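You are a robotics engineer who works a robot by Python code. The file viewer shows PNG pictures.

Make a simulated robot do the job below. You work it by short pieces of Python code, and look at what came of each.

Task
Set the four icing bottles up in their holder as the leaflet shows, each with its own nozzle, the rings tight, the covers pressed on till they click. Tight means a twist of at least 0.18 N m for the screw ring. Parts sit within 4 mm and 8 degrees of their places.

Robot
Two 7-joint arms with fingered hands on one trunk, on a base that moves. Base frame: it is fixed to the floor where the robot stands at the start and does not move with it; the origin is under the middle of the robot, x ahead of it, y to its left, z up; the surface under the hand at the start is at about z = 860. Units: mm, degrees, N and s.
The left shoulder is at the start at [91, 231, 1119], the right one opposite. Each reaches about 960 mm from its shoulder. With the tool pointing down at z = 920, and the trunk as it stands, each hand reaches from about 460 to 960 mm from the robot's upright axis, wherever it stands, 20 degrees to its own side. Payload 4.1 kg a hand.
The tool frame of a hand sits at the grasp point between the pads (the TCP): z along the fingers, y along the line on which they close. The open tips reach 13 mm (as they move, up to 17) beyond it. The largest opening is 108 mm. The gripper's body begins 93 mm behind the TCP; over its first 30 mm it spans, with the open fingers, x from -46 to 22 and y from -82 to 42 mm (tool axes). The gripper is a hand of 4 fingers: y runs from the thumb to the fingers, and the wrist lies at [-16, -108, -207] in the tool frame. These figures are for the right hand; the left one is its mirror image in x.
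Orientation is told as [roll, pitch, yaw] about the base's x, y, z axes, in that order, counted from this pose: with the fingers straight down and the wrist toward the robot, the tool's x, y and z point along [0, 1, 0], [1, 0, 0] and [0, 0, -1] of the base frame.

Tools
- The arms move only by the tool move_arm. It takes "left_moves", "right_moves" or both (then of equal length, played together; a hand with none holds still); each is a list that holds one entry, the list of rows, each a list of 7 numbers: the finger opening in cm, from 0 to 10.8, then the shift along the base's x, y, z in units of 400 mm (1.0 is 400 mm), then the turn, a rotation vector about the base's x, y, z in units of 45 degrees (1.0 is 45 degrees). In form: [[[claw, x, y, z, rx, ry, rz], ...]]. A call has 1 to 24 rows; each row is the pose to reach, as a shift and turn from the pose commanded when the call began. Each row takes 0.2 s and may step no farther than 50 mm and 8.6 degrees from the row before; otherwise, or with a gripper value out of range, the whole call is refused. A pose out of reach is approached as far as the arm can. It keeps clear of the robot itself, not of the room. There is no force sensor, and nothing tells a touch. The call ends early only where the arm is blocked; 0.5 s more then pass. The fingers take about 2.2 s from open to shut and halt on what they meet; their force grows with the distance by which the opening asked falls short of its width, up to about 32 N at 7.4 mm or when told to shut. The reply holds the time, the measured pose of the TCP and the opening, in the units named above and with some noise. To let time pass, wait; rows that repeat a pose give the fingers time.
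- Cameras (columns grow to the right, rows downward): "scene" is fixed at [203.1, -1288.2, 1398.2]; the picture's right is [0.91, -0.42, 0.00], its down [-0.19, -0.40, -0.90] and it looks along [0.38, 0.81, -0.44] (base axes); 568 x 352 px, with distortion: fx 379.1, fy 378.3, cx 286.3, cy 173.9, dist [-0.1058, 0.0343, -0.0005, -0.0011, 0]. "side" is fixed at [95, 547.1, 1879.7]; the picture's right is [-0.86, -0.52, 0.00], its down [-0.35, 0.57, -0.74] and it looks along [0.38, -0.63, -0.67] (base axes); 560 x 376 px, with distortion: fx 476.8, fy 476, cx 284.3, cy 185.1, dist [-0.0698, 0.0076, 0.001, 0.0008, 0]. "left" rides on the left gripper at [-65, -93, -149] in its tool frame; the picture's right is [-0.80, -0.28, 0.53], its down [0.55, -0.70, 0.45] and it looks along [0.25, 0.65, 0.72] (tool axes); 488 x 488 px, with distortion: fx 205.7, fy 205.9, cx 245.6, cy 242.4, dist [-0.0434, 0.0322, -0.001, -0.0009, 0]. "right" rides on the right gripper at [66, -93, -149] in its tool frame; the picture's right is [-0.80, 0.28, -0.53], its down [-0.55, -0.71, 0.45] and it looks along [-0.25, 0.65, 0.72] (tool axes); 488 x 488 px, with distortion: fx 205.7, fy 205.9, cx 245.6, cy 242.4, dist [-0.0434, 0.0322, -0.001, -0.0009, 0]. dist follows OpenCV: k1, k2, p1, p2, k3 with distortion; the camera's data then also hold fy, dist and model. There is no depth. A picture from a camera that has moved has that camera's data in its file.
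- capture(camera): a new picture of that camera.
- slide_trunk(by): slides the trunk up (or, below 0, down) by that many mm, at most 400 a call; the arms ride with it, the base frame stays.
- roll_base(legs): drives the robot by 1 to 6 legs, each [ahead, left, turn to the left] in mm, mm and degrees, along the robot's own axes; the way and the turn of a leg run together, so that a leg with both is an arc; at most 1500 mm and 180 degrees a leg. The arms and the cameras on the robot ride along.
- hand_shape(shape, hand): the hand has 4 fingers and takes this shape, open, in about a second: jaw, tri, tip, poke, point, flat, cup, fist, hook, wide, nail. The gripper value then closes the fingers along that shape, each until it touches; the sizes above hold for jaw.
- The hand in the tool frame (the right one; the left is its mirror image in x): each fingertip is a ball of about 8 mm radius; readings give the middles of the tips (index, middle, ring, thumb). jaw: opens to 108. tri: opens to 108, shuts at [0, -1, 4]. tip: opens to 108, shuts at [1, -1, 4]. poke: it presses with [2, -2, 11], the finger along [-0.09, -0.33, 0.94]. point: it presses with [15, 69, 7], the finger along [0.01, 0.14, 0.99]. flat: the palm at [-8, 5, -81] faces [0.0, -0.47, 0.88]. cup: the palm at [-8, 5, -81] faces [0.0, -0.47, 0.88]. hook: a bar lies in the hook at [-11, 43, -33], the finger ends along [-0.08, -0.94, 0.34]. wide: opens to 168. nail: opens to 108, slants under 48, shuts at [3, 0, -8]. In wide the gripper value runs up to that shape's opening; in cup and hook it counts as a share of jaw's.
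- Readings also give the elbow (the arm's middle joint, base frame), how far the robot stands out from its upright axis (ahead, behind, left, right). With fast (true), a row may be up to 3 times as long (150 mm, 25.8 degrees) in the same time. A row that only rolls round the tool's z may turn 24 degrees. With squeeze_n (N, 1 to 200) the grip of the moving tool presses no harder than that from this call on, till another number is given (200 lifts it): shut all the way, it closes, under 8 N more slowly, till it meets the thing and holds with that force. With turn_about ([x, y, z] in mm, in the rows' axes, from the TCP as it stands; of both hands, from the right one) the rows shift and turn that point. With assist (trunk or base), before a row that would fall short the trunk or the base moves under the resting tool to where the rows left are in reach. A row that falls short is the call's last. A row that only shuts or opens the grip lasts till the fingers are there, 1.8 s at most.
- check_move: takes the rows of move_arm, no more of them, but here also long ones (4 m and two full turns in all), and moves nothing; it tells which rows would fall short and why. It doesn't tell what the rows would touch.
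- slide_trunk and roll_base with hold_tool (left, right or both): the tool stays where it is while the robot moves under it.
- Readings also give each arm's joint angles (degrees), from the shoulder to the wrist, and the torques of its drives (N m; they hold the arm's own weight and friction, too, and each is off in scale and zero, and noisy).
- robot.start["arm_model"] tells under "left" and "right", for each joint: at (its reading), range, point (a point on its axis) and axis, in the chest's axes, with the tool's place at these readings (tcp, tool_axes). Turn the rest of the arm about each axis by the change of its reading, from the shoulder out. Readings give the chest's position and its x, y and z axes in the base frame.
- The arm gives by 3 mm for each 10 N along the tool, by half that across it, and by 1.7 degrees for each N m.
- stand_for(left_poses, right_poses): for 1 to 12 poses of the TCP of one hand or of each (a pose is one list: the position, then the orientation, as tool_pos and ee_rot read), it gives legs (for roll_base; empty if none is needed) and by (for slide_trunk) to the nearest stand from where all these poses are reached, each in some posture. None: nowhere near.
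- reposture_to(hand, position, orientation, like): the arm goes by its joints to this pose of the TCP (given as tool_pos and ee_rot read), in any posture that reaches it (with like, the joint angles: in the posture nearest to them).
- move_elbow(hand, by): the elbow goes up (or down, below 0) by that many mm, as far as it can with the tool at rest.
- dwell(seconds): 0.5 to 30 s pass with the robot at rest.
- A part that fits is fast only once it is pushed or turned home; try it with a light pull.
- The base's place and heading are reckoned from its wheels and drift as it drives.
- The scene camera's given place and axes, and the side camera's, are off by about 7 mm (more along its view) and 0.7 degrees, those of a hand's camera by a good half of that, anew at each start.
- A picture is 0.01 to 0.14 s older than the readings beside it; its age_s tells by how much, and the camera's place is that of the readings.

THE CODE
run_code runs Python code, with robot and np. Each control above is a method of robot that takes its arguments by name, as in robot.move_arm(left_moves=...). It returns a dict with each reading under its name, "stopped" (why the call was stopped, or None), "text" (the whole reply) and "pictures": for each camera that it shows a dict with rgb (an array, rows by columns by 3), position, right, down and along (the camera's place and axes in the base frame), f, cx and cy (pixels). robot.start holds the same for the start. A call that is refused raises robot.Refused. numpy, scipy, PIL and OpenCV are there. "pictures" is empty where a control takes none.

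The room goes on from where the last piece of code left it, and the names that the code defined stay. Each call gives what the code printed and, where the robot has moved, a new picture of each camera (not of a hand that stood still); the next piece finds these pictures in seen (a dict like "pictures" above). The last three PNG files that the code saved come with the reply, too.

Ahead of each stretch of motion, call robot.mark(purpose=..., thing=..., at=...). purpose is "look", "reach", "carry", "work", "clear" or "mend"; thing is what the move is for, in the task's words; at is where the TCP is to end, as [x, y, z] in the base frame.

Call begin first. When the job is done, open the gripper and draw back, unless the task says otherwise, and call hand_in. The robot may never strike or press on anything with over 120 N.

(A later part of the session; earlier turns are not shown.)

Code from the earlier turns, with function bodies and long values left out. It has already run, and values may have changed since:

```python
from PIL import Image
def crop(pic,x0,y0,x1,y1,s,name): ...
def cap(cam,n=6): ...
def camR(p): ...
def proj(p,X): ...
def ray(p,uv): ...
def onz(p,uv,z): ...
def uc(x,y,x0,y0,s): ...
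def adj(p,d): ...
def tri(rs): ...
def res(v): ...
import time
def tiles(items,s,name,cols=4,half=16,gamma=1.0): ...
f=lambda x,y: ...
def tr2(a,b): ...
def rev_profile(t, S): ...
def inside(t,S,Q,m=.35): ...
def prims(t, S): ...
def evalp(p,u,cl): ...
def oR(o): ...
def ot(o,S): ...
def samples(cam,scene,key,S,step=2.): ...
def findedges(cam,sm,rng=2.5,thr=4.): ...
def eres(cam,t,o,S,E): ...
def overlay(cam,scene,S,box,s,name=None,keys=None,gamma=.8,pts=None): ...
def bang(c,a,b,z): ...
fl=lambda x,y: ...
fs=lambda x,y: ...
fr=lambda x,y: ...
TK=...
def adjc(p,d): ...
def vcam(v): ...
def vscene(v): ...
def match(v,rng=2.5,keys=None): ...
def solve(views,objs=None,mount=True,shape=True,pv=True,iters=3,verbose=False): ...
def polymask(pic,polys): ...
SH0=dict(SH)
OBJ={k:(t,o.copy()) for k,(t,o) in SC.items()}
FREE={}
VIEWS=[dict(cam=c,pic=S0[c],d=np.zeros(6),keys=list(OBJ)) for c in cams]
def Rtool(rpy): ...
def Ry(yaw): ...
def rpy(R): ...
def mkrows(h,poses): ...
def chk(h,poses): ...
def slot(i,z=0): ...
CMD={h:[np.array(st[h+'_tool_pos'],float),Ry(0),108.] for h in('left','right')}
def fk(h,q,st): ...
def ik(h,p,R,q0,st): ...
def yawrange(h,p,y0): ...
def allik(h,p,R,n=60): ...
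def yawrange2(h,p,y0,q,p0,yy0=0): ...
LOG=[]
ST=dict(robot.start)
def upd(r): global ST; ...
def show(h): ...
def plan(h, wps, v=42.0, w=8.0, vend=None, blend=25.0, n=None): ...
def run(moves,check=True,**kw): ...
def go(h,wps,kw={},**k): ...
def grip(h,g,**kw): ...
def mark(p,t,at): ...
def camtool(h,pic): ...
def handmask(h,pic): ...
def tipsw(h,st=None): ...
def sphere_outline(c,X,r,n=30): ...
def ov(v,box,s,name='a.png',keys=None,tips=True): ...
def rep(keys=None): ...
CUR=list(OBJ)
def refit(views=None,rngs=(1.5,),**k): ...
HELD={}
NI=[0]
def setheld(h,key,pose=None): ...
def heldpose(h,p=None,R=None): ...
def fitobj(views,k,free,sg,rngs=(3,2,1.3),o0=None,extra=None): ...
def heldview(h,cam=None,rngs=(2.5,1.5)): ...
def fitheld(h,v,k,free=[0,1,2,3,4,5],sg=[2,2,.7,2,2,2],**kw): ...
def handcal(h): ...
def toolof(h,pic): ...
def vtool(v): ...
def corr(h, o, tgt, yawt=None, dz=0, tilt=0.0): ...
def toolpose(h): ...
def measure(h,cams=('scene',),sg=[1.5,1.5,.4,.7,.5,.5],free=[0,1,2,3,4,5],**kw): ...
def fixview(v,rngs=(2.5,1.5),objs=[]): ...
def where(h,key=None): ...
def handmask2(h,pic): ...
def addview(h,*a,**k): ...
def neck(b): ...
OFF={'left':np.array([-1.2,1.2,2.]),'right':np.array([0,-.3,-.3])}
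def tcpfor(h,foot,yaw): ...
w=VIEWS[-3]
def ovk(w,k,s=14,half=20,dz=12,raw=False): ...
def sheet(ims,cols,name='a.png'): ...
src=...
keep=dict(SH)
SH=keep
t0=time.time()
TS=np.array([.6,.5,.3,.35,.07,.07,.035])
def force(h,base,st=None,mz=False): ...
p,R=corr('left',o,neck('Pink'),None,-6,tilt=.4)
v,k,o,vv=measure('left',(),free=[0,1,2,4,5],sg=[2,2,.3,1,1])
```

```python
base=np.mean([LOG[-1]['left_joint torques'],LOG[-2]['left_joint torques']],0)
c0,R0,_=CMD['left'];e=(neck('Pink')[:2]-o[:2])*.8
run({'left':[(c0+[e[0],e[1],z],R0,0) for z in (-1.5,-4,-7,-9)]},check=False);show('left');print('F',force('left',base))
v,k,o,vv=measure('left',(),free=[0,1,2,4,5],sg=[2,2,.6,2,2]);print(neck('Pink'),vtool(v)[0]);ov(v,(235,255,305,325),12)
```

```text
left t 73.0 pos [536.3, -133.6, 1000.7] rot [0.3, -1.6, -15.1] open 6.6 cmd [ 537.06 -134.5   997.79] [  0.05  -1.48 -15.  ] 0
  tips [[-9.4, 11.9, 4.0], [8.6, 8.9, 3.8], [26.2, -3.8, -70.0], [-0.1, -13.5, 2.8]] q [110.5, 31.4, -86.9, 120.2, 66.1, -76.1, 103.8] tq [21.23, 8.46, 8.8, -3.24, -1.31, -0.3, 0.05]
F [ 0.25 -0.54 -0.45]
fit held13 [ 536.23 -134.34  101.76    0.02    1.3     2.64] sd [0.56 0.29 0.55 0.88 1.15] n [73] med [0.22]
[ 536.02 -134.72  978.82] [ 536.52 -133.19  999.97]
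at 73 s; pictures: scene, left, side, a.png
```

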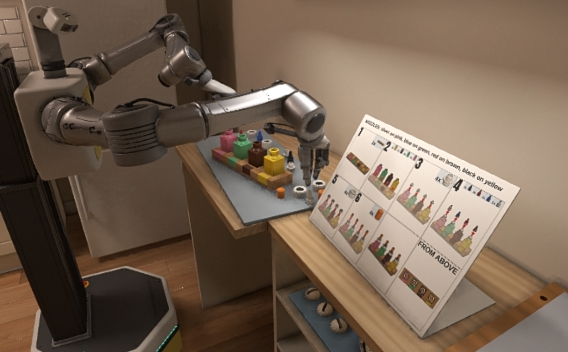

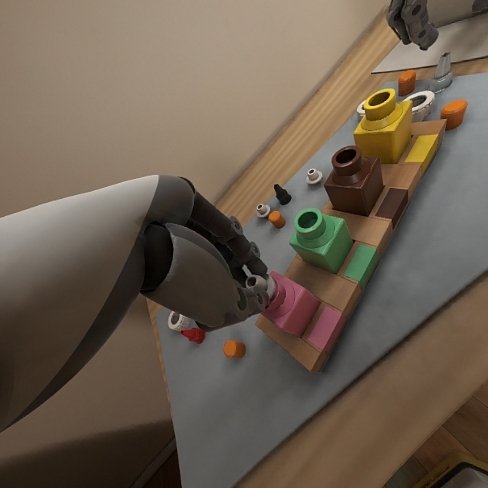

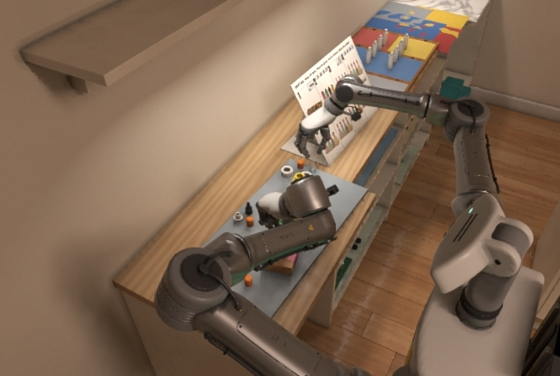

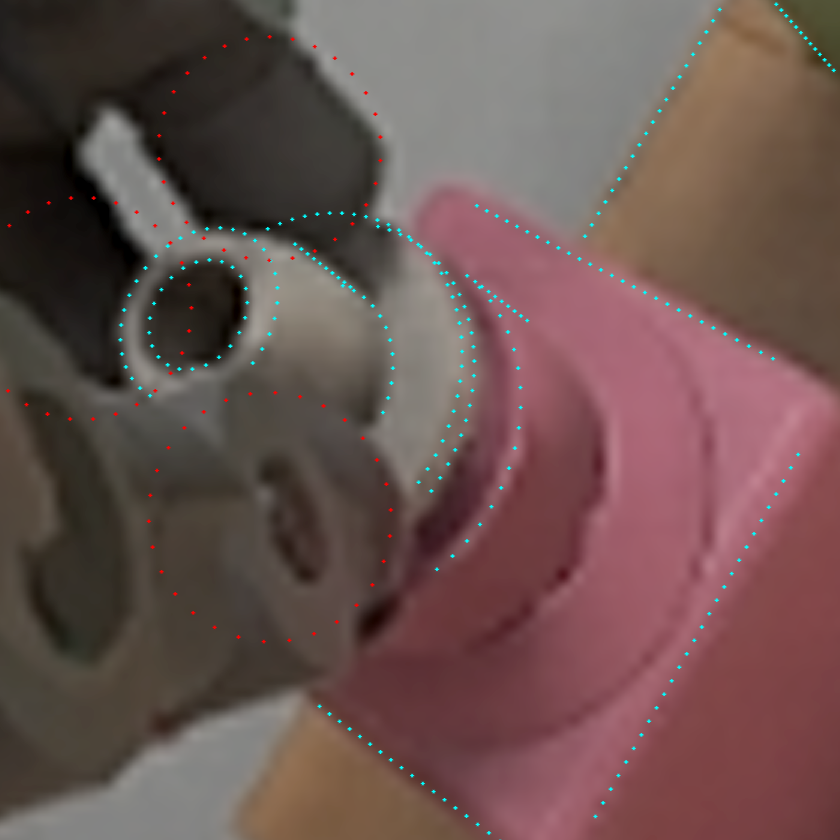

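```python
base=np.mean([LOG[-1]['left_joint torques'],LOG[-2]['left_joint torques']],0)
c0,R0,_=CMD['left'];mark('work','white insert for the pink bottle',c0+[0,0,-5])
run({'left':[(c0+[0,-.2,z],R0,0) for z in (-3,-6,-7.5)]},check=False);show('left');print('F',force('left',base))
v,k,o,vv=measure('left',(),free=[0,1,2,4,5],sg=[2,2,.6,2,2]);print(neck('Pink'),vtool(v)[0]);ov(v,(235,255,305,325),12)
```

```text
left t 74.1 pos [536.6, -132.8, 994.7] rot [0.1, -1.8, -15.3] open 9.2 cmd [ 537.06 -134.7   990.29] [  0.05  -1.48 -15.  ] 0
  tips [[-9.7, 10.9, 4.1], [9.3, 9.2, 3.3], [26.2, -3.8, -70.0], [0.0, -14.0, 2.6]] q [109.9, 31.2, -87.3, 120.5, 65.0, -76.1, 104.3] tq [18.71, 6.83, 6.32, -2.08, -0.32, -0.25, -0.04]
F [ 0.54 -0.66  5.69]
fit held14 [ 536.24 -134.57   97.06   -0.11   -0.66    1.38] sd [0.61 0.33 0.55 0.97 1.3 ] n [71] med [0.25]
[ 536.02 -134.72  978.82] [ 536.37 -132.71  994.48]
at 74 s; pictures: scene, left, side, a.png
```

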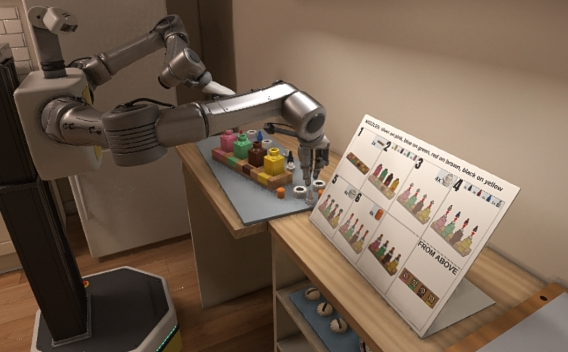

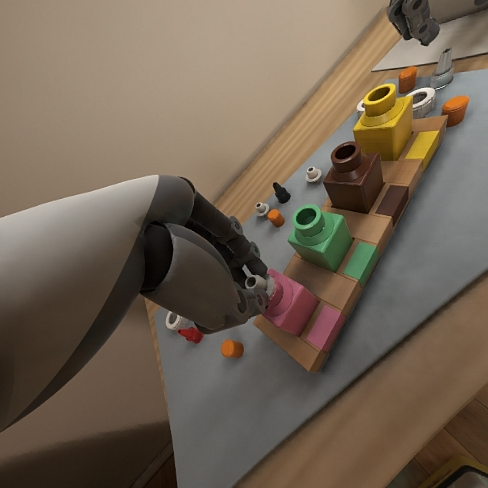

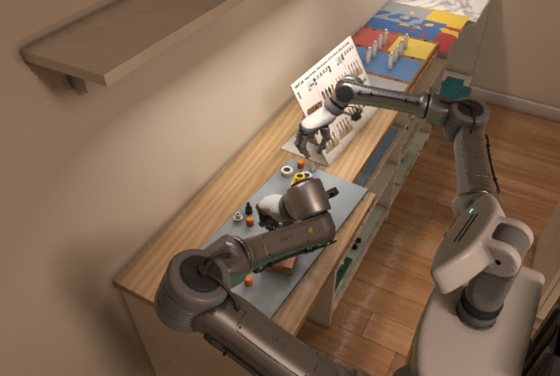

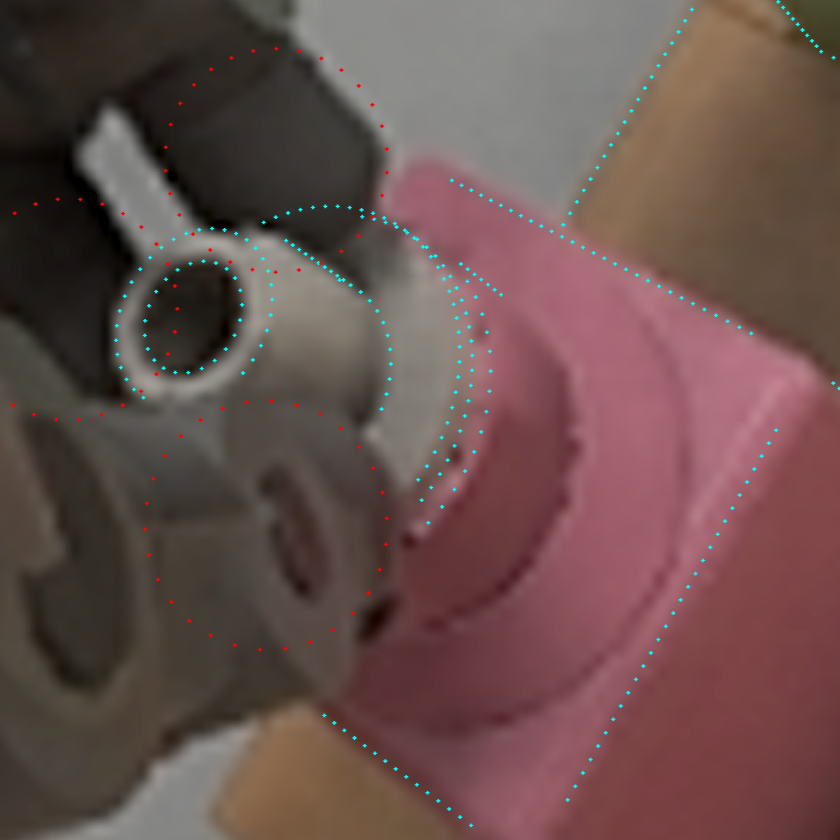

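```python
def release(h,g,dz=1.5):
    c0,R0,_=CMD[h];run({h:[(c0+[0,0,dz],R0,0),(c0+[0,0,dz],R0,g)]},check=False)
def newobj(name,t,b,z,free=[0,1,2]):
    OBJ[name]=(t,np.r_[OBJ[b][1][:2],z,0,0,0]);CUR.append(name);FREE[name]=free
release('left',26)
newobj('InsP','ins','Pink',96.5)
o=OBJ['ins2'][1];c0=CMD['left'][0];tg=np.r_[o[:2],SH['z0']+26.2]-OFF['left']
mark('reach','white insert for the green bottle',tg)
go('left',[(c0+[0,0,32],None,None),([tg[0]-20,tg[1]-15,1015],-15,28),(tg+[0,0,50],-15,28),(tg+[0,0,12],-15,28)],v=42,blend=18)
v,pt,Rt=where('left','ins2');ov(v,(215,100,488,400),4)
```

```text
left t 78.0 pos [630.2, -29.2, 908.9] rot [0.1, 0.0, -15.0] open 26.9 cmd [631.99 -30.4  908.58] [  0.   0. -15.] 28.0
  tips [[-10.5, 22.3, 5.1], [8.4, 22.6, 4.2], [26.6, -8.5, -59.1], [1.4, -22.7, 2.9]] q [96.4, 41.4, -93.4, 115.9, 54.3, -65.8, 92.2] tq [23.82, 6.84, 9.32, -1.45, -1.3, -0.15, 0.1]
ins2 in tool [ 0.02  1.15 37.29] tcp [629.58 -28.94 909.66] cmd [631.99 -30.4  908.58]
at 78 s; pictures: scene, left, side, a.png
```

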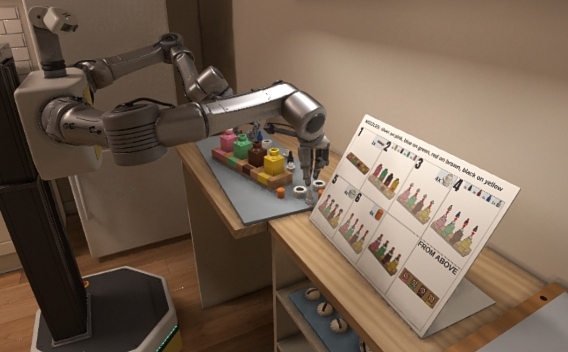

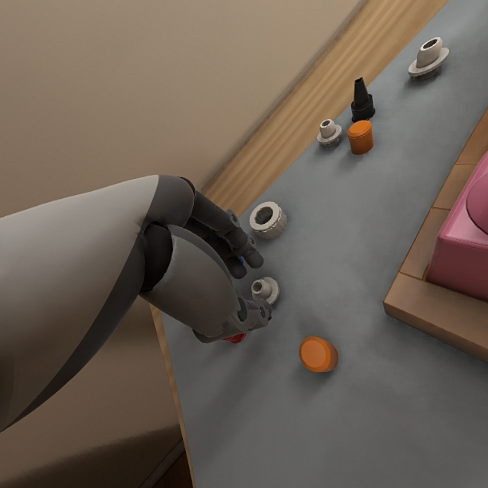

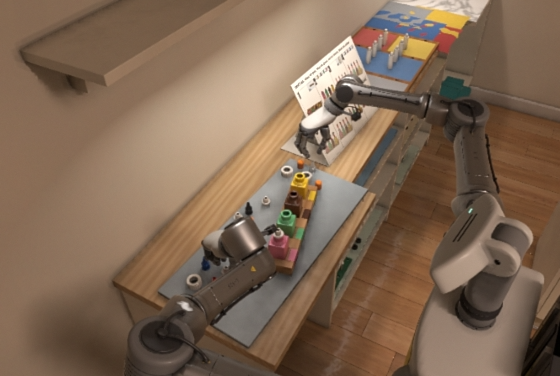

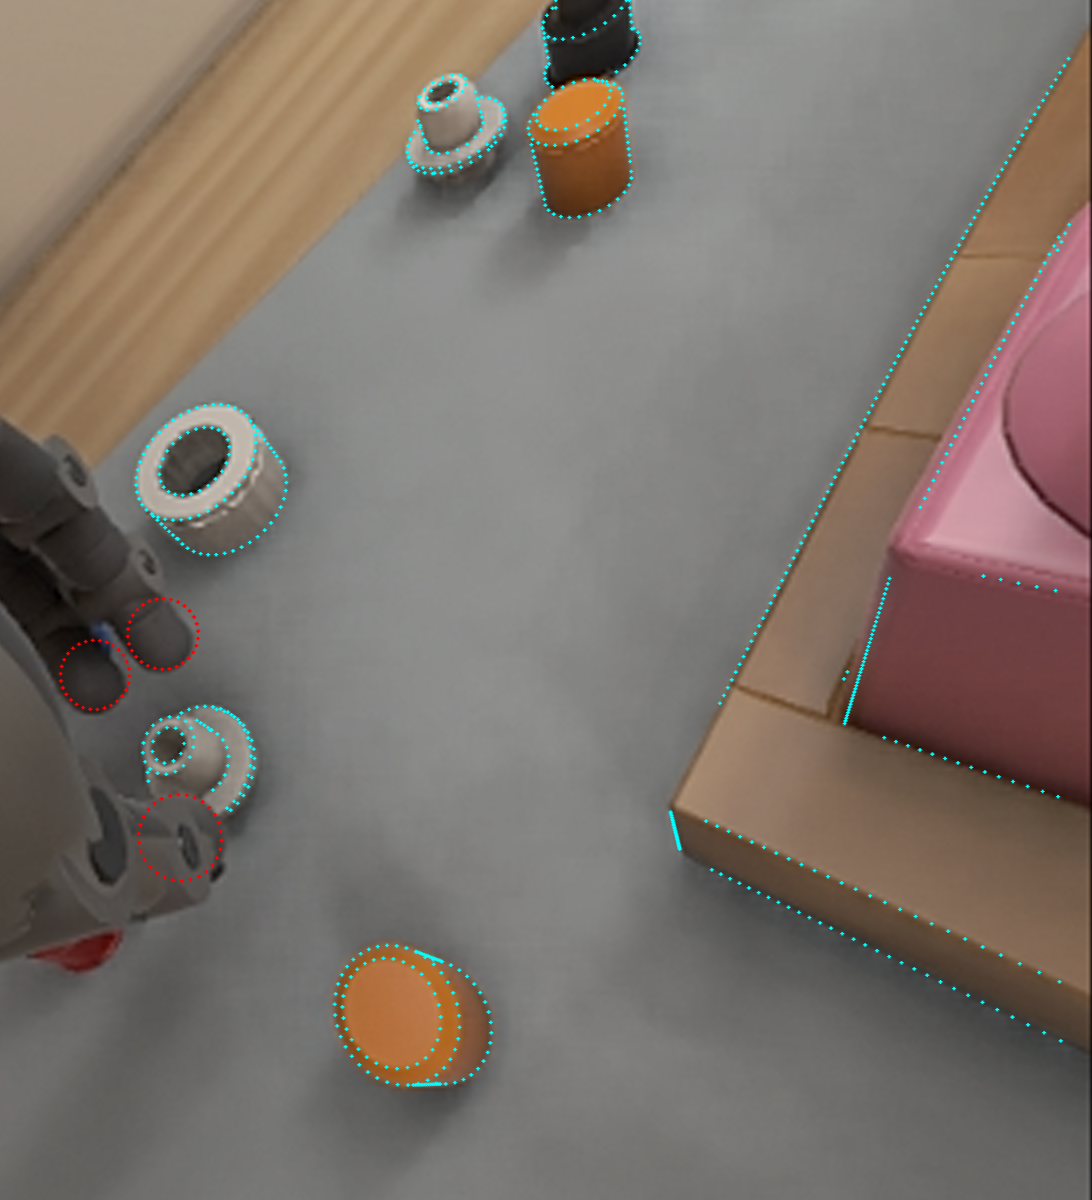

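```python
def pick(h,key,pt,Rt,intool,sq,free=[0,1,2,4,5],sg=[1.5,1.5,.3,1,1],g=None):
    o=OBJ[key][1];c0,R0,g0=CMD[h];g=g or g0
    d=ot(o,SH)-Rt@np.array(intool)-pt
    run({h:[(c0+d*[1,1,.45],R0,g),(c0+d*[1,1,.85],R0,g),(c0+d,R0,g),(c0+d,R0,0)]},check=False,squeeze_n=sq);show(h)
    CUR.remove(key)
    v=addview(h);fixview(v);p,R=vtool(v)
    NI[0]+=1;k='held%d'%NI[0];OBJ[k]=(OBJ[key][0],o.copy());v['keys'].append(k);v['skip'].add(k)
    oo=fitheld(h,v,k,free=free,sg=sg)
    HELD[h]=dict(t=OBJ[key][0],name=key,p=R.T@(ot(oo,SH)-p),R=R.T@oR(oo));print('in tool',HELD[h]['p'],'moved',oo[:2]-o[:2])
    return v,k
def meas(h,cams=(),sg=[1.5,1.5,.3,1,1],free=[0,1,2,4,5]):
    v,k=heldview(h);p,R=vtool(v);OBJ[k][1][:]=heldpose(h,p,R)
    vv=[v]+[addview(c,keys=CUR+[k],store=False) for c in cams]
    v['skip'].discard(k);o=fitobj(vv,k,free,sg,rngs=(2.5,1.5,1.2));v['skip'].add(k);v['E'].pop(k,None)
    HELD[h].update(p=R.T@(ot(o,SH)-p),R=R.T@oR(o));print('   tcp',p,'off',p-CMD[h][0],'in tool',HELD[h]['p'])
    return v,k,o
def zoom(v,s=10,name='a.png'):
    box=(225,250,305,330) if v['cam']=='left' else (185,250,275,335)
    return ov(v,box,s,name,tips=False)
v,k=pick('left','ins2',pt,Rt,[.3,-.3,26.3],6)
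tg=tcpfor('left',neck('Green')+[0,0,6],-15)
mark('carry','white insert for the green bottle',tg-[0,0,16])
c0=CMD['left'][0]
go('left',[(c0+[0,0,60],None,None),([600,-130,1035],None,None),(tg+[0,0,25],None,None),(tg,None,None)],v=42,blend=20)
v,k,o=meas('left');print(neck('Green'));ov(v,(215,230,335,400),6)
```

```text
left t 80.3 pos [631.1, -28.6, 899.4] rot [0.1, 0.0, -15.0] open 7.3 cmd [633.35 -31.04 897.59] [  0.   0. -15.] 0
  tips [[-9.5, 9.5, 5.0], [8.8, 11.1, 3.8], [27.6, -7.8, -65.6], [-0.1, -12.7, 3.0]] q [96.2, 40.9, -94.6, 115.5, 53.2, -65.0, 93.1] tq [23.69, 6.24, 9.18, -1.62, -1.23, -0.07, 0.06]
fit held15 [631.31 -29.03   0.01   0.    -0.18   0.15] sd [0.41 0.28 0.29 0.78 0.91] n [60] med [0.24]
in tool [ 1.15  0.6  28.1 ] moved [0.52 0.17]
left t 82.8 pos [557.0, -210.4, 1011.7] rot [0.1, 0.0, -15.0] open 9.2 cmd [ 558.07 -211.22 1010.92] [  0.   0. -15.] 0.0
  tips [[-9.8, 9.0, 4.7], [8.8, 11.1, 3.8], [26.7, -5.5, -69.6], [0.8, -13.8, 3.4]] q [113.9, 20.8, -86.0, 104.2, 72.0, -74.2, 98.3] tq [21.3, 10.76, 8.78, -3.68, -1.31, -0.1, 0.01]
fit held16 [ 557.66 -208.3   111.4     0.02   -0.22    0.41] sd [0.4  0.26 0.29 0.72 0.87] n [65] med [0.3]
   tcp [ 556.79 -209.35 1011.79] off [-1.28  1.87  0.87] in tool [ 1.19  0.58 28.02]
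[ 557.75 -209.07  978.82]
at 83 s; pictures: scene, left, side, a.png
```

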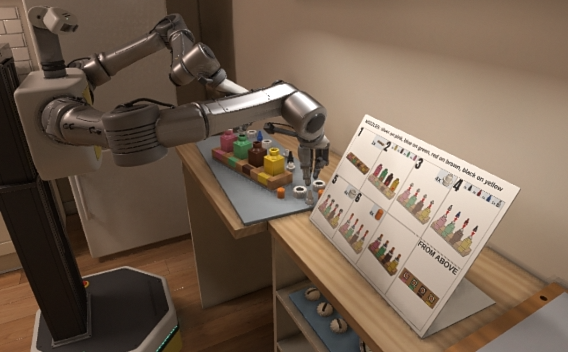

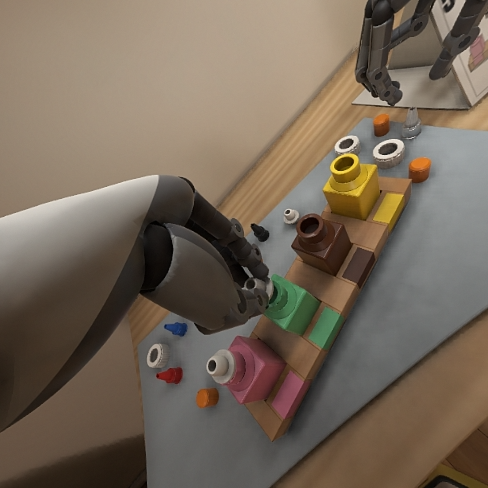

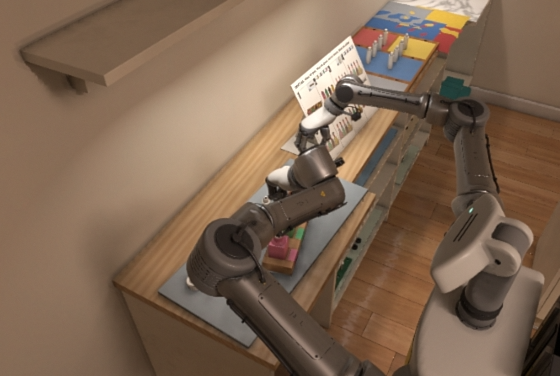

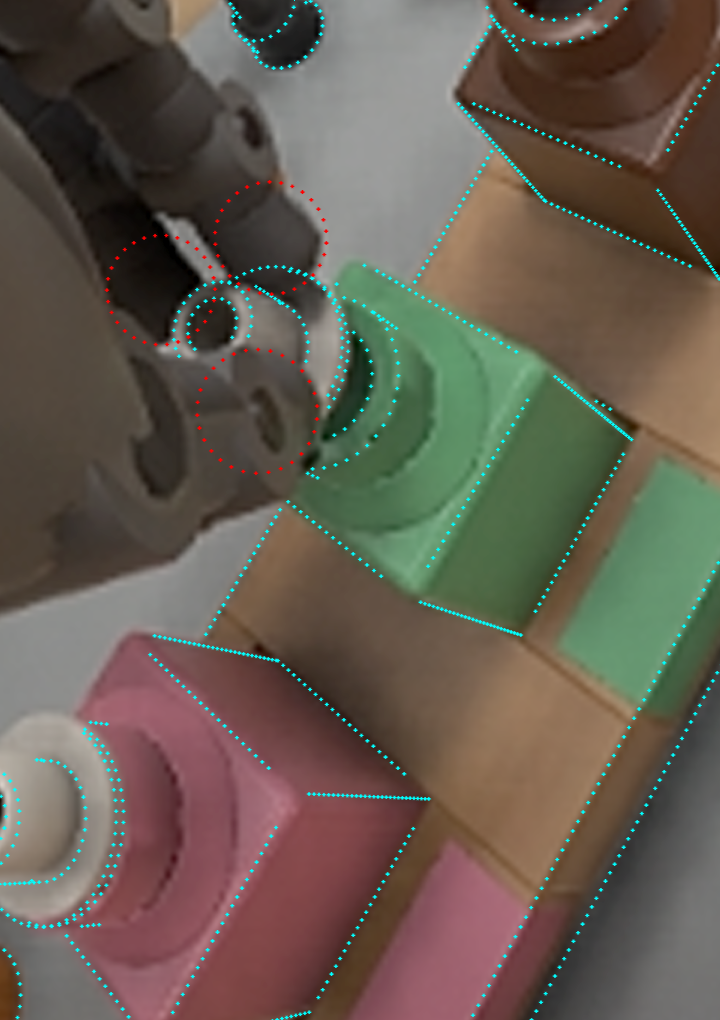

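```python
def seat(h,o,tgt,zfoot,press=1.5,gain=.7,step=4.):
    base=np.array(ST[h+'_joint torques']);c0,R0,g=CMD[h];e=(np.array(tgt[:2])-o[:2])*gain;D=zfoot-o[2]-press
    n=int(np.ceil(-D/step))+1;zs=D*np.interp(np.arange(1,n+1),[0,1,n-1,n],[0,.6/(n-1),1-.4/(n-1),1])
    run({h:[(c0+[e[0],e[1],z],R0,g) for z in zs]},check=False);show(h);F=force(h,base);print('F',F);return F
F=seat('left',o,neck('Green'),96.8)
v,k,o=meas('left',sg=[2,2,.6,2,2]);zoom(v)
```

```text
left t 84.5 pos [556.1, -210.0, 997.8] rot [0.1, 0.0, -15.0] open 9.7 cmd [ 558.14 -211.76  994.82] [  0.   0. -15.] 0.0
  tips [[-9.7, 9.5, 3.6], [8.8, 11.1, 3.8], [27.4, -6.0, -67.7], [0.6, -12.7, 3.3]] q [112.7, 20.2, -86.8, 104.6, 70.3, -73.9, 99.5] tq [20.69, 9.06, 8.0, -3.65, -1.05, -0.06, -0.01]
F [-0.3   0.43  2.3 ]
fit held17 [ 557.27 -208.83   96.81    0.05    0.02    0.62] sd [0.68 0.37 0.56 1.09 1.61] n [61] med [0.24]
   tcp [ 555.87 -210.03  997.02] off [-2.27  1.73  2.2 ] in tool [ 1.48  1.   27.83]
at 84 s; pictures: scene, left, side, a.png
```

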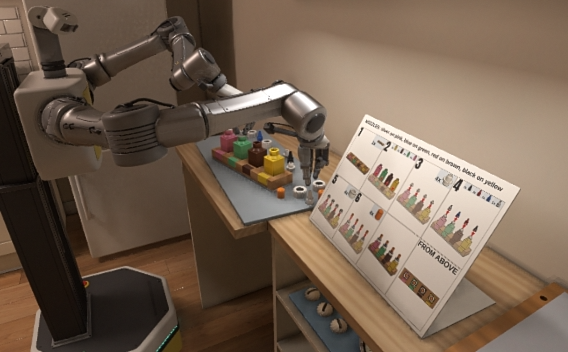

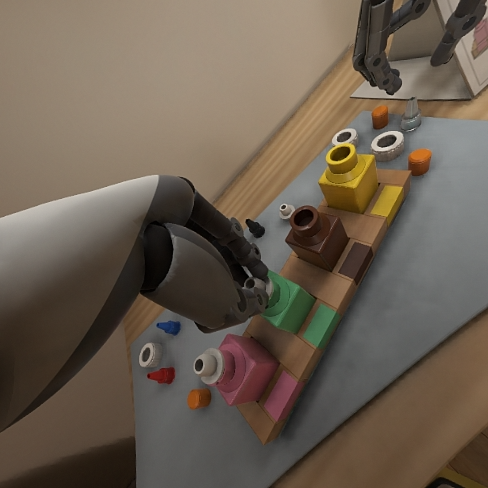

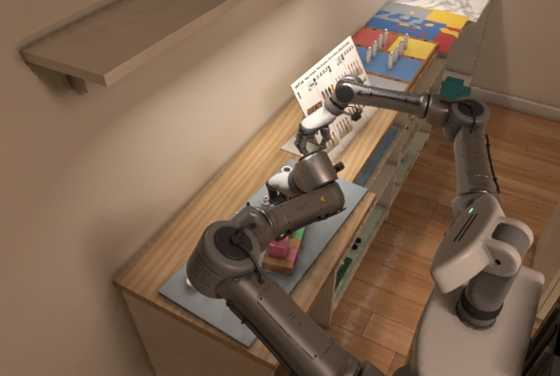

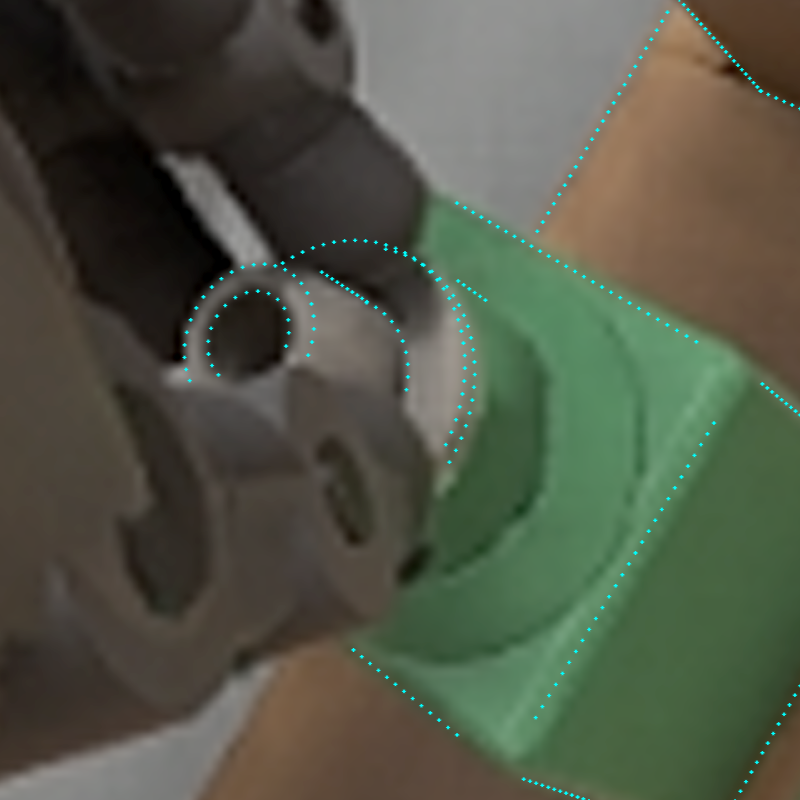

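```python
def handspheres(h,p,R,g):
    sx=1 if h=='left' else -1;y=g/2+8;S=[]
    def cap_(a,b,r0,r1,n=6):
        for u in np.linspace(0,1,n):S.append((np.array(a)+(np.array(b)-np.array(a))*u,r0+(r1-r0)*u))
    for x in(-9.5,9.5):
        cap_([x,y,4],[x,y+9,-22],8,10);cap_([x,y+9,-22],[x,max(y*.5+22,30),-65],10,12)
    cap_([1+g/20,-y-.7,3],[3+g/20,-y-14,-27],8.5,11);cap_([3+g/20,-y-14,-27],[8,-y*.5-45,-65],11,16);cap_([8,-y*.5-45,-65],[12,-60,-105],16,26)
    cap_([27,-7,-58],[28,30,-48],9,11);cap_([12,15,-105],[12,-60,-125],32,32);cap_([-65,-93,-149],[-40,-100,-165],26,26,3)
    return np.array([p+R@(c*[sx,1,1]) for c,r in S]),np.array([r for c,r in S])
def sdist(k,X):
    t,o=OBJ[k];Q=(X-ot(o,SH))@oR(o);r=np.hypot(Q[:,0],Q[:,1]);z=Q[:,2]
    cyl=lambda R_,a,b:np.hypot(np.maximum(r-R_,0),np.maximum(np.maximum(a-z,z-b),0))
    box=lambda a,b,c:np.linalg.norm(np.maximum(np.c_[abs(Q[:,0])-a,abs(Q[:,1])-b,np.maximum(z-c,-z)],0),axis=1)
    return {'bot':lambda:np.minimum(box(21.2,21.2,77),cyl(14,0,98.5)),'hold':lambda:box(160,40,37),'ins':lambda:np.minimum(cyl(13.5,10,12.5),cyl(8,0,26)),'noz':lambda:np.minimum(np.minimum(cyl(11,0,16),cyl(7,0,27)),cyl(5.2,0,40)),'ring':lambda:cyl(18.5,0,20),'cov':lambda:cyl(10.2,0,26)}[t]()
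def leafd(X):
    a=np.array([606.,866]);b=np.array([756.,1126]);Q=X[:,[0,2]];u=np.clip((Q-a)@(b-a)/((b-a)@(b-a)),0,1)
    d=np.linalg.norm(Q-(a+u[:,None]*(b-a)),axis=1);d[(Q[:,0]>a[0]+u*150)&(Q[:,1]<1126)]=0
    return np.hypot(d,np.maximum(X[:,1]+566,0))
def clear(h,p,yaw,g,skip=()):
    X,r=handspheres(h,np.array(p,float),Ry(yaw) if np.isscalar(yaw) else yaw,g)
    d={k:(sdist(k,X)-r).min() for k in CUR if k not in skip};d['leaf']=(leafd(X)-r).min();d['wall']=(855-X[:,0]-r).min()
    k=min(d,key=d.get);return round(float(d[k]),1),k
def scan(h,key,z,g,ys): print(key,[(y,)+clear(h,np.r_[OBJ[key][1][:2],SH['z0']+z],y,g,[key]) for y in ys])
release('left',26)
newobj('InsG','ins','Green',96.5)
scan('left','ins3',26,27,range(-80,21,15));scan('left','ins4',26,27,range(-70,1,15))
o=OBJ['ins3'][1];c0=CMD['left'][0];tg=np.r_[o[:2],SH['z0']+26.2]-OFF['left']
mark('reach','white insert for the brown bottle',tg)
go('left',[(c0+[0,0,30],None,None),([tg[0]-50,tg[1],1015],-42,27),(tg+[0,0,55],-50,27),(tg+[0,0,12],-50,27)],v=42,blend=18)
v,pt,Rt=where('left','ins3')
```

```text
ins3 [(-80, -1.1, 'nblack'), (-65, 2.6, 'nblack'), (-50, 7.0, 'nblack'), (-35, 9.7, 'cov2'), (-20, 3.5, 'cov2'), (-5, -1.3, 'cov2'), (10, -3.3, 'cov2')]
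ins4 [(-70, 24.5, 'nblack'), (-55, 31.3, 'nblack'), (-40, 34.9, 'Brown'), (-25, 23.0, 'Brown'), (-10, 13.6, 'Brown')]
left t 88.8 pos [717.0, -201.7, 911.1] rot [0.2, 0.0, -49.9] open 26.2 cmd [ 718.56 -204.    908.58] [  0.   0. -50.] 27.0
  tips [[-10.0, 21.0, 4.9], [8.9, 21.0, 3.8], [27.2, -7.2, -60.0], [1.0, -20.8, 3.2]] q [96.9, 16.4, -85.3, 72.1, 80.5, -46.9, 32.5] tq [27.76, 9.02, 8.76, -2.14, -1.01, 0.6, 0.05]
ins3 in tool [ 0.02  1.38 37.98] tcp [ 716.26 -201.85  910.35] cmd [ 718.56 -204.    908.58]
at 89 s; pictures: scene, left, side
```

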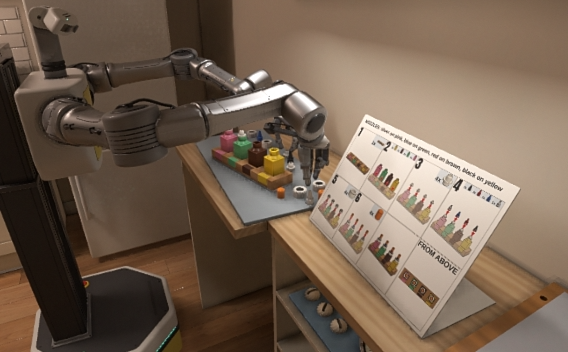

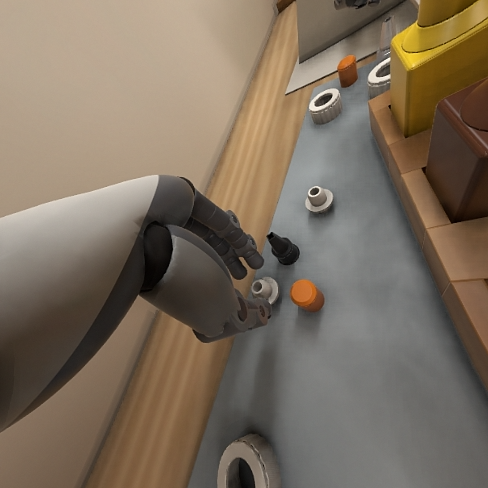

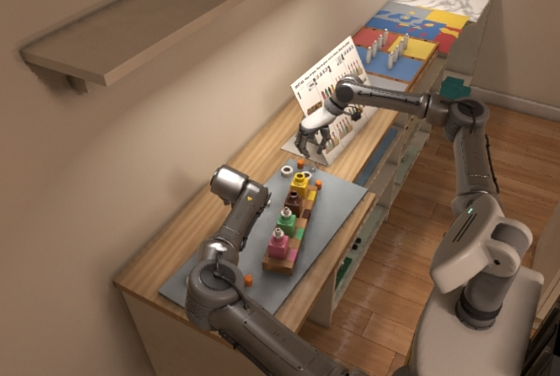

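```python
OFF['left']=np.array([-1.7,1.7,1.6])
v,k=pick('left','ins3',pt,Rt,[.5,.2,25.6],6)
tg=tcpfor('left',neck('Brown')+[0,0,6],-45)
mark('carry','white insert for the brown bottle',tg-[0,0,16])
c0=CMD['left'][0]
go('left',[(c0+[0,0,60],None,None),([660,-240,1035],None,None),(tg+[0,0,25],-45,None),(tg,None,None)],v=42,blend=20)
v,k,o=meas('left');print(neck('Brown'));ov(v,(215,230,335,400),5)
```

```text
left t 91.0 pos [717.7, -203.9, 898.5] rot [0.2, 0.0, -49.9] open 9.6 cmd [ 719.02 -205.18  896.19] [  0.   0. -50.] 0
  tips [[-9.1, 9.0, 3.8], [8.9, 11.9, 3.9], [26.8, -8.1, -61.7], [0.0, -13.6, 3.6]] q [96.0, 15.7, -85.6, 71.5, 79.6, -46.3, 32.7] tq [27.12, 8.28, 8.5, -2.11, -1.01, 0.69, 0.05]
fit held18 [ 717.64 -202.46    0.03    0.     -0.35    0.35] sd [0.38 0.32 0.29 0.83 0.87] n [60] med [0.29]
in tool [ 1.09 -0.5  26.28] moved [0.28 0.34]
left t 94.1 pos [578.6, -285.4, 1010.8] rot [0.1, 0.1, -44.8] open 9.1 cmd [ 580.74 -286.9  1009.5 ] [  0.   0. -45.] 0.0
  tips [[-10.1, 8.5, 4.2], [9.9, 12.5, 4.2], [28.9, -5.0, -70.8], [0.0, -13.1, 2.6]] q [110.7, 14.5, -82.9, 88.5, 76.7, -57.3, 61.5] tq [22.74, 10.68, 9.12, -3.57, -1.2, 0.34, 0.08]
fit held19 [ 579.49 -284.02  112.15    5.26    0.08    0.7 ] sd [0.4  0.29 0.29 0.81 0.89] n [58] med [0.39]
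   tcp [ 578.66 -285.12 1010.74] off [-2.08  1.78  1.24] in tool [ 1.31 -0.12 26.22]
[ 579.45 -284.08  978.82]
at 94 s; pictures: scene, left, side, a.png
```

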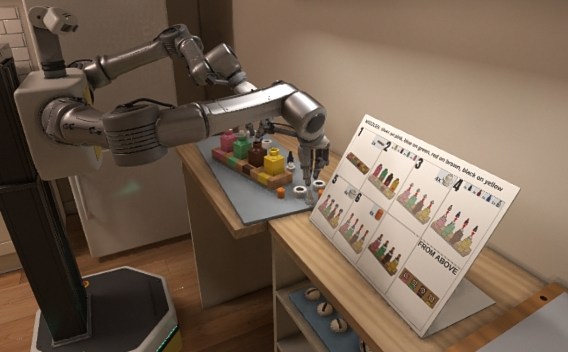

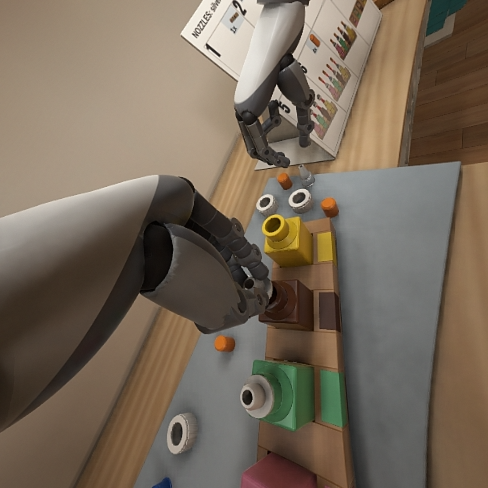

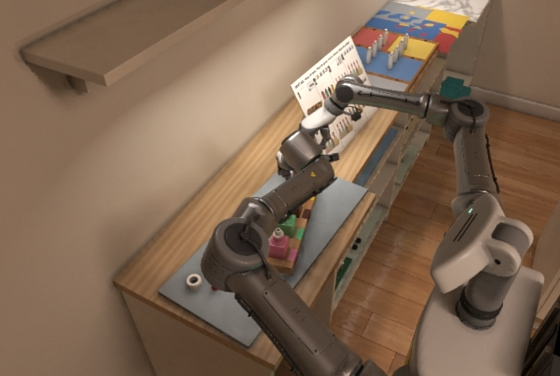

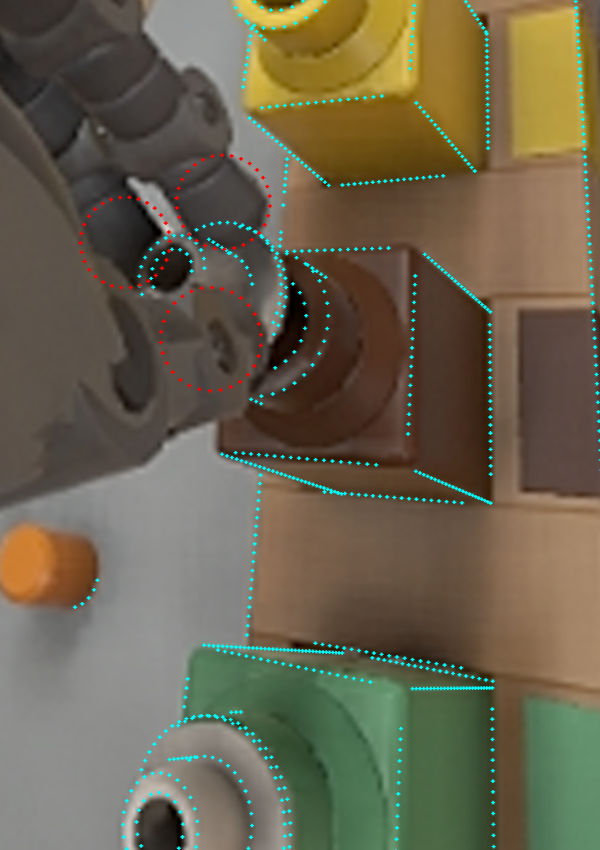

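```python
F=seat('left',o,neck('Brown'),96.8,press=2)
v,k,o=meas('left',sg=[2,2,.6,2,2]);zoom(v,7)
if o[2]<98.2 and F[2]<9:
    release('left',26)
    newobj('InsB','ins','Brown',96.5)
    o=OBJ['ins4'][1];c0=CMD['left'][0];tg=np.r_[o[:2],SH['z0']+26.2]-OFF['left']
    mark('reach','white insert for the yellow bottle',tg)
    go('left',[(c0+[0,0,30],None,None),([tg[0]-15,tg[1]+2,1018],-47,27),(tg+[0,0,55],-47,27),(tg+[0,0,12],-47,27)],v=42,blend=18)
    v,pt,Rt=where('left','ins4')
```

```text
left t 95.8 pos [579.0, -285.9, 995.5] rot [0.1, 0.1, -44.8] open 8.2 cmd [ 580.71 -286.94  992.15] [  0.   0. -45.] 0.0
  tips [[-10.1, 8.5, 4.2], [9.9, 11.0, 4.7], [28.9, -5.0, -70.8], [-0.2, -14.5, 2.8]] q [109.3, 14.1, -83.8, 89.0, 74.7, -56.6, 62.6] tq [20.75, 9.54, 7.11, -3.27, -0.62, -0.11, -0.1]
F [-0.13 -1.11  4.31]
fit held20 [ 579.97 -284.17   97.01    5.27    0.32    1.57] sd [0.6  0.45 0.56 1.13 1.37] n [61] med [0.37]
   tcp [ 579.2  -285.14  995.33] off [-1.51  1.8   3.18] in tool [ 1.17 -0.05 25.95]
left t 100.3 pos [686.2, -300.5, 909.3] rot [0.2, 0.1, -46.9] open 27.3 cmd [ 686.42 -302.17  908.98] [  0.   0. -47.] 27.0
  tips [[-9.7, 21.5, 3.4], [9.5, 21.6, 4.2], [27.6, -7.7, -60.4], [1.4, -22.3, 3.2]] q [101.0, 2.8, -86.5, 60.5, 80.2, -48.0, 39.2] tq [26.12, 10.44, 7.31, -2.45, -1.07, 0.55, 0.07]
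<string>:84: RuntimeWarning: invalid value encountered in cast
ins4 in tool [-1.28  1.28 38.02] tcp [ 684.74 -298.83  910.4 ] cmd [ 686.42 -302.17  908.98]
at 100 s; pictures: scene, left, side, a.png
```

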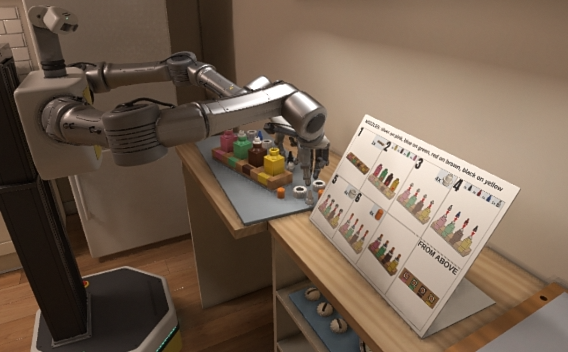

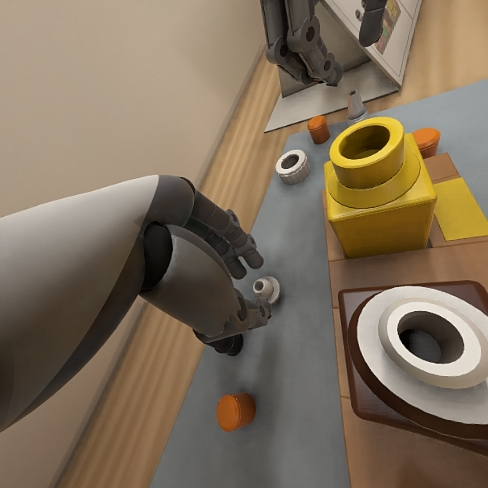

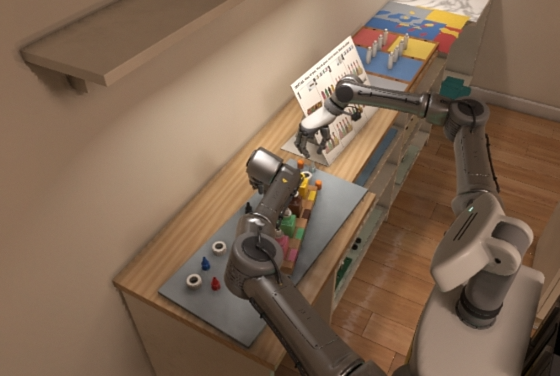

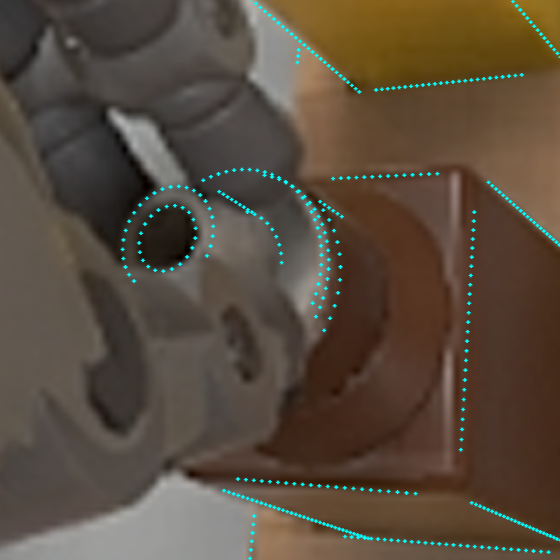

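```python
import warnings;warnings.filterwarnings('ignore')
v,k=pick('left','ins4',pt,Rt,[.3,.2,25.9],6)
tg=tcpfor('left',neck('Yellow')+[0,0,6],-50)
mark('carry','white insert for the yellow bottle',tg-[0,0,16])
c0=CMD['left'][0]
go('left',[(c0+[0,0,70],None,None),([665,-318,1035],None,None),(tg+[0,0,25],-50,None),(tg,None,None)],v=42,blend=20)
v,k,o=meas('left');print(neck('Yellow'));ov(v,(215,230,335,400),5)
```

```text
left t 102.5 pos [684.0, -301.4, 898.6] rot [0.0, 0.2, -46.8] open 9.3 cmd [ 686.02 -303.99  896.85] [  0.   0. -47.] 0
  tips [[-10.1, 9.2, 3.8], [8.8, 13.1, 3.8], [27.6, -7.7, -60.4], [0.7, -14.7, 3.1]] q [100.1, 2.1, -86.9, 60.0, 79.2, -47.3, 39.7] tq [25.35, 9.69, 7.22, -2.61, -1.08, 0.57, 0.05]
fit held21 [ 685.33 -299.31   -0.03    0.      0.11   -0.07] sd [0.4  0.3  0.29 0.78 0.84] n [62] med [0.2]
in tool [ 2.4  -0.09 26.37] moved [0.61 1.17]
left t 104.8 pos [600.7, -360.3, 1012.0] rot [0.1, 0.1, -49.8] open 10.6 cmd [ 602.62 -361.53 1009.59] [  0.   0. -50.] 0.0
  tips [[-8.9, 9.4, 2.6], [9.7, 12.5, 3.9], [27.0, -4.8, -70.5], [0.6, -12.0, 3.4]] q [112.2, 1.1, -79.9, 64.9, 84.7, -55.8, 43.7] tq [22.54, 12.94, 7.64, -3.58, -1.03, 0.54, 0.0]
fit held22 [ 602.53 -359.25  113.21   -3.1    -0.28    0.53] sd [0.4  0.3  0.29 0.79 0.87] n [58] med [0.39]
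   tcp [ 600.52 -360.1  1011.86] off [-2.11  1.44  2.27] in tool [ 1.99  0.75 26.28]
[ 602.71 -358.22  978.82]
at 105 s; pictures: scene, left, side, a.png
```

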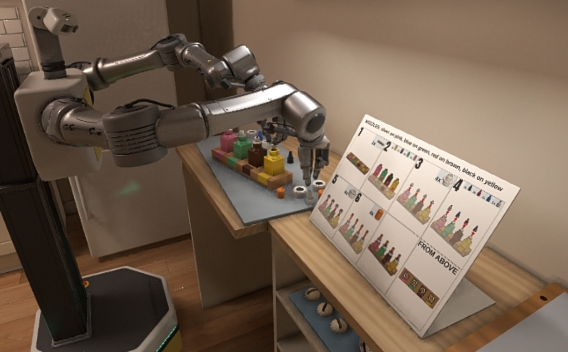

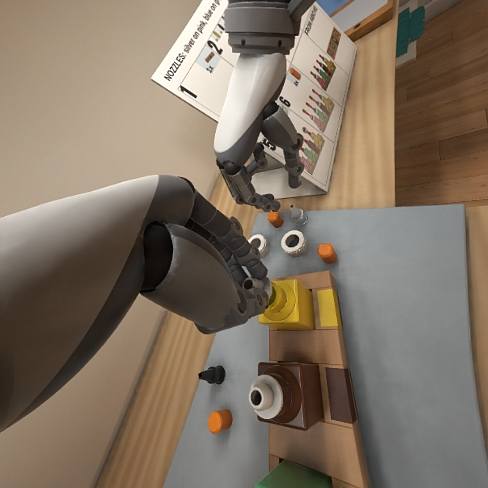

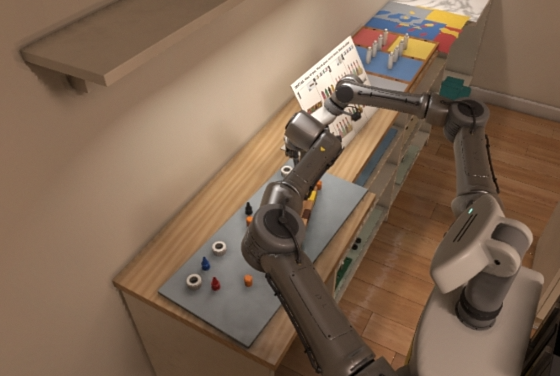

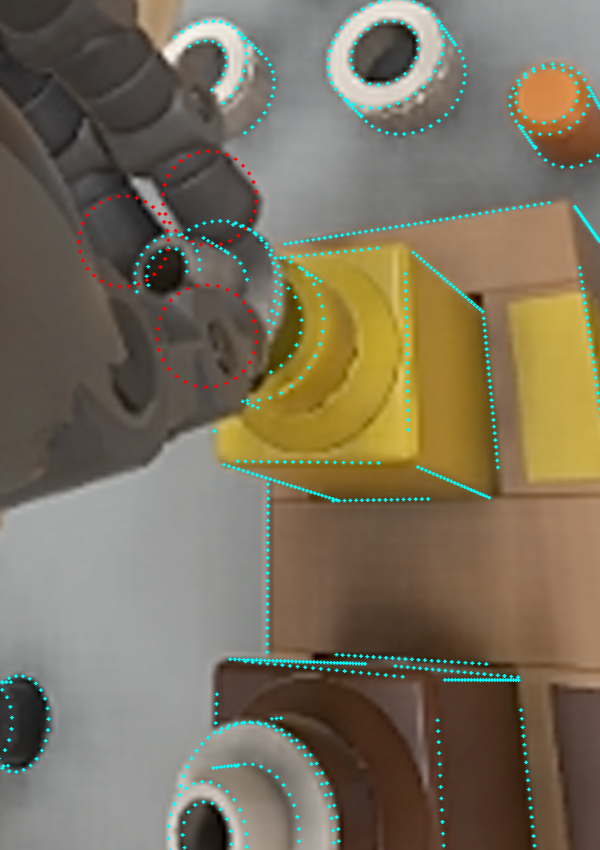

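```python
F=seat('left',o,neck('Yellow'),96.8,press=1.7)
v,k,o=meas('left',sg=[2,2,.6,2,2]);zoom(v,7)
scan('left','nblack',15.5,31,range(-85,21,15));scan('left','nred',15.5,31,range(-85,21,15));scan('left','nblue',15.5,31,range(-85,21,15))
scan('right','nsilver',15.5,28,range(-15,91,15));scan('right','nsilver',27,21,range(-15,91,15))
```

```text
left t 106.5 pos [601.3, -359.9, 994.9] rot [0.2, 0.0, -49.8] open 9.2 cmd [ 602.75 -360.81  991.48] [  0.   0. -50.] 0.0
  tips [[-9.0, 9.1, 3.8], [8.6, 11.7, 4.0], [27.0, -4.8, -70.5], [-0.5, -14.2, 2.6]] q [111.1, 1.2, -81.9, 66.3, 83.4, -53.9, 45.4] tq [21.4, 11.16, 6.65, -2.53, -0.64, 0.07, 0.04]
F [ 1.14 -1.    2.63]
fit held23 [ 602.77 -357.79   96.92   -3.07   -0.58   -0.2 ] sd [0.57 0.44 0.57 1.12 1.27] n [60] med [0.33]
   tcp [ 600.72 -358.5   995.41] off [-2.03  2.32  3.92] in tool [ 1.91  0.85 26.12]
nblack [(-85, 14.1, 'cov2'), (-70, 6.4, 'cov2'), (-55, 1.0, 'cov2'), (-40, 0.0, 'cov2'), (-25, 3.9, 'cov2'), (-10, 11.0, 'cov2'), (5, 19.2, 'cov2'), (20, 27.3, 'cov2')]
nred [(-85, 23.7, 'ringA'), (-70, 24.1, 'nblue'), (-55, 20.2, 'ringA'), (-40, 13.1, 'ringA'), (-25, 6.5, 'ringA'), (-10, 1.7, 'ringA'), (5, 0.1, 'ringA'), (20, 2.4, 'ringA')]
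nblue [(-85, 4.1, 'ringA'), (-70, 3.2, 'ringA'), (-55, 5.9, 'ringA'), (-40, 11.4, 'ringA'), (-25, 14.7, 'nred'), (-10, 17.3, 'nred'), (5, 25.0, 'nred'), (20, 24.6, 'ringA')]
nsilver [(-15, -6.5, 'cov4'), (0, -5.0, 'cov4'), (15, -4.9, 'cov4'), (30, -6.5, 'cov4'), (45, -2.6, 'cov4'), (60, -2.1, 'ringD'), (75, -3.9, 'ringD'), (90, -9.2, 'leaf')]
nsilver [(-15, 0.8, 'cov4'), (0, 2.8, 'cov4'), (15, 2.8, 'cov4'), (30, 0.8, 'cov4'), (45, 1.8, 'cov4'), (60, 3.7, 'ringD'), (75, 3.7, 'ringD'), (90, -3.2, 'leaf')]
at 106 s; pictures: scene, left, side, a.png
```

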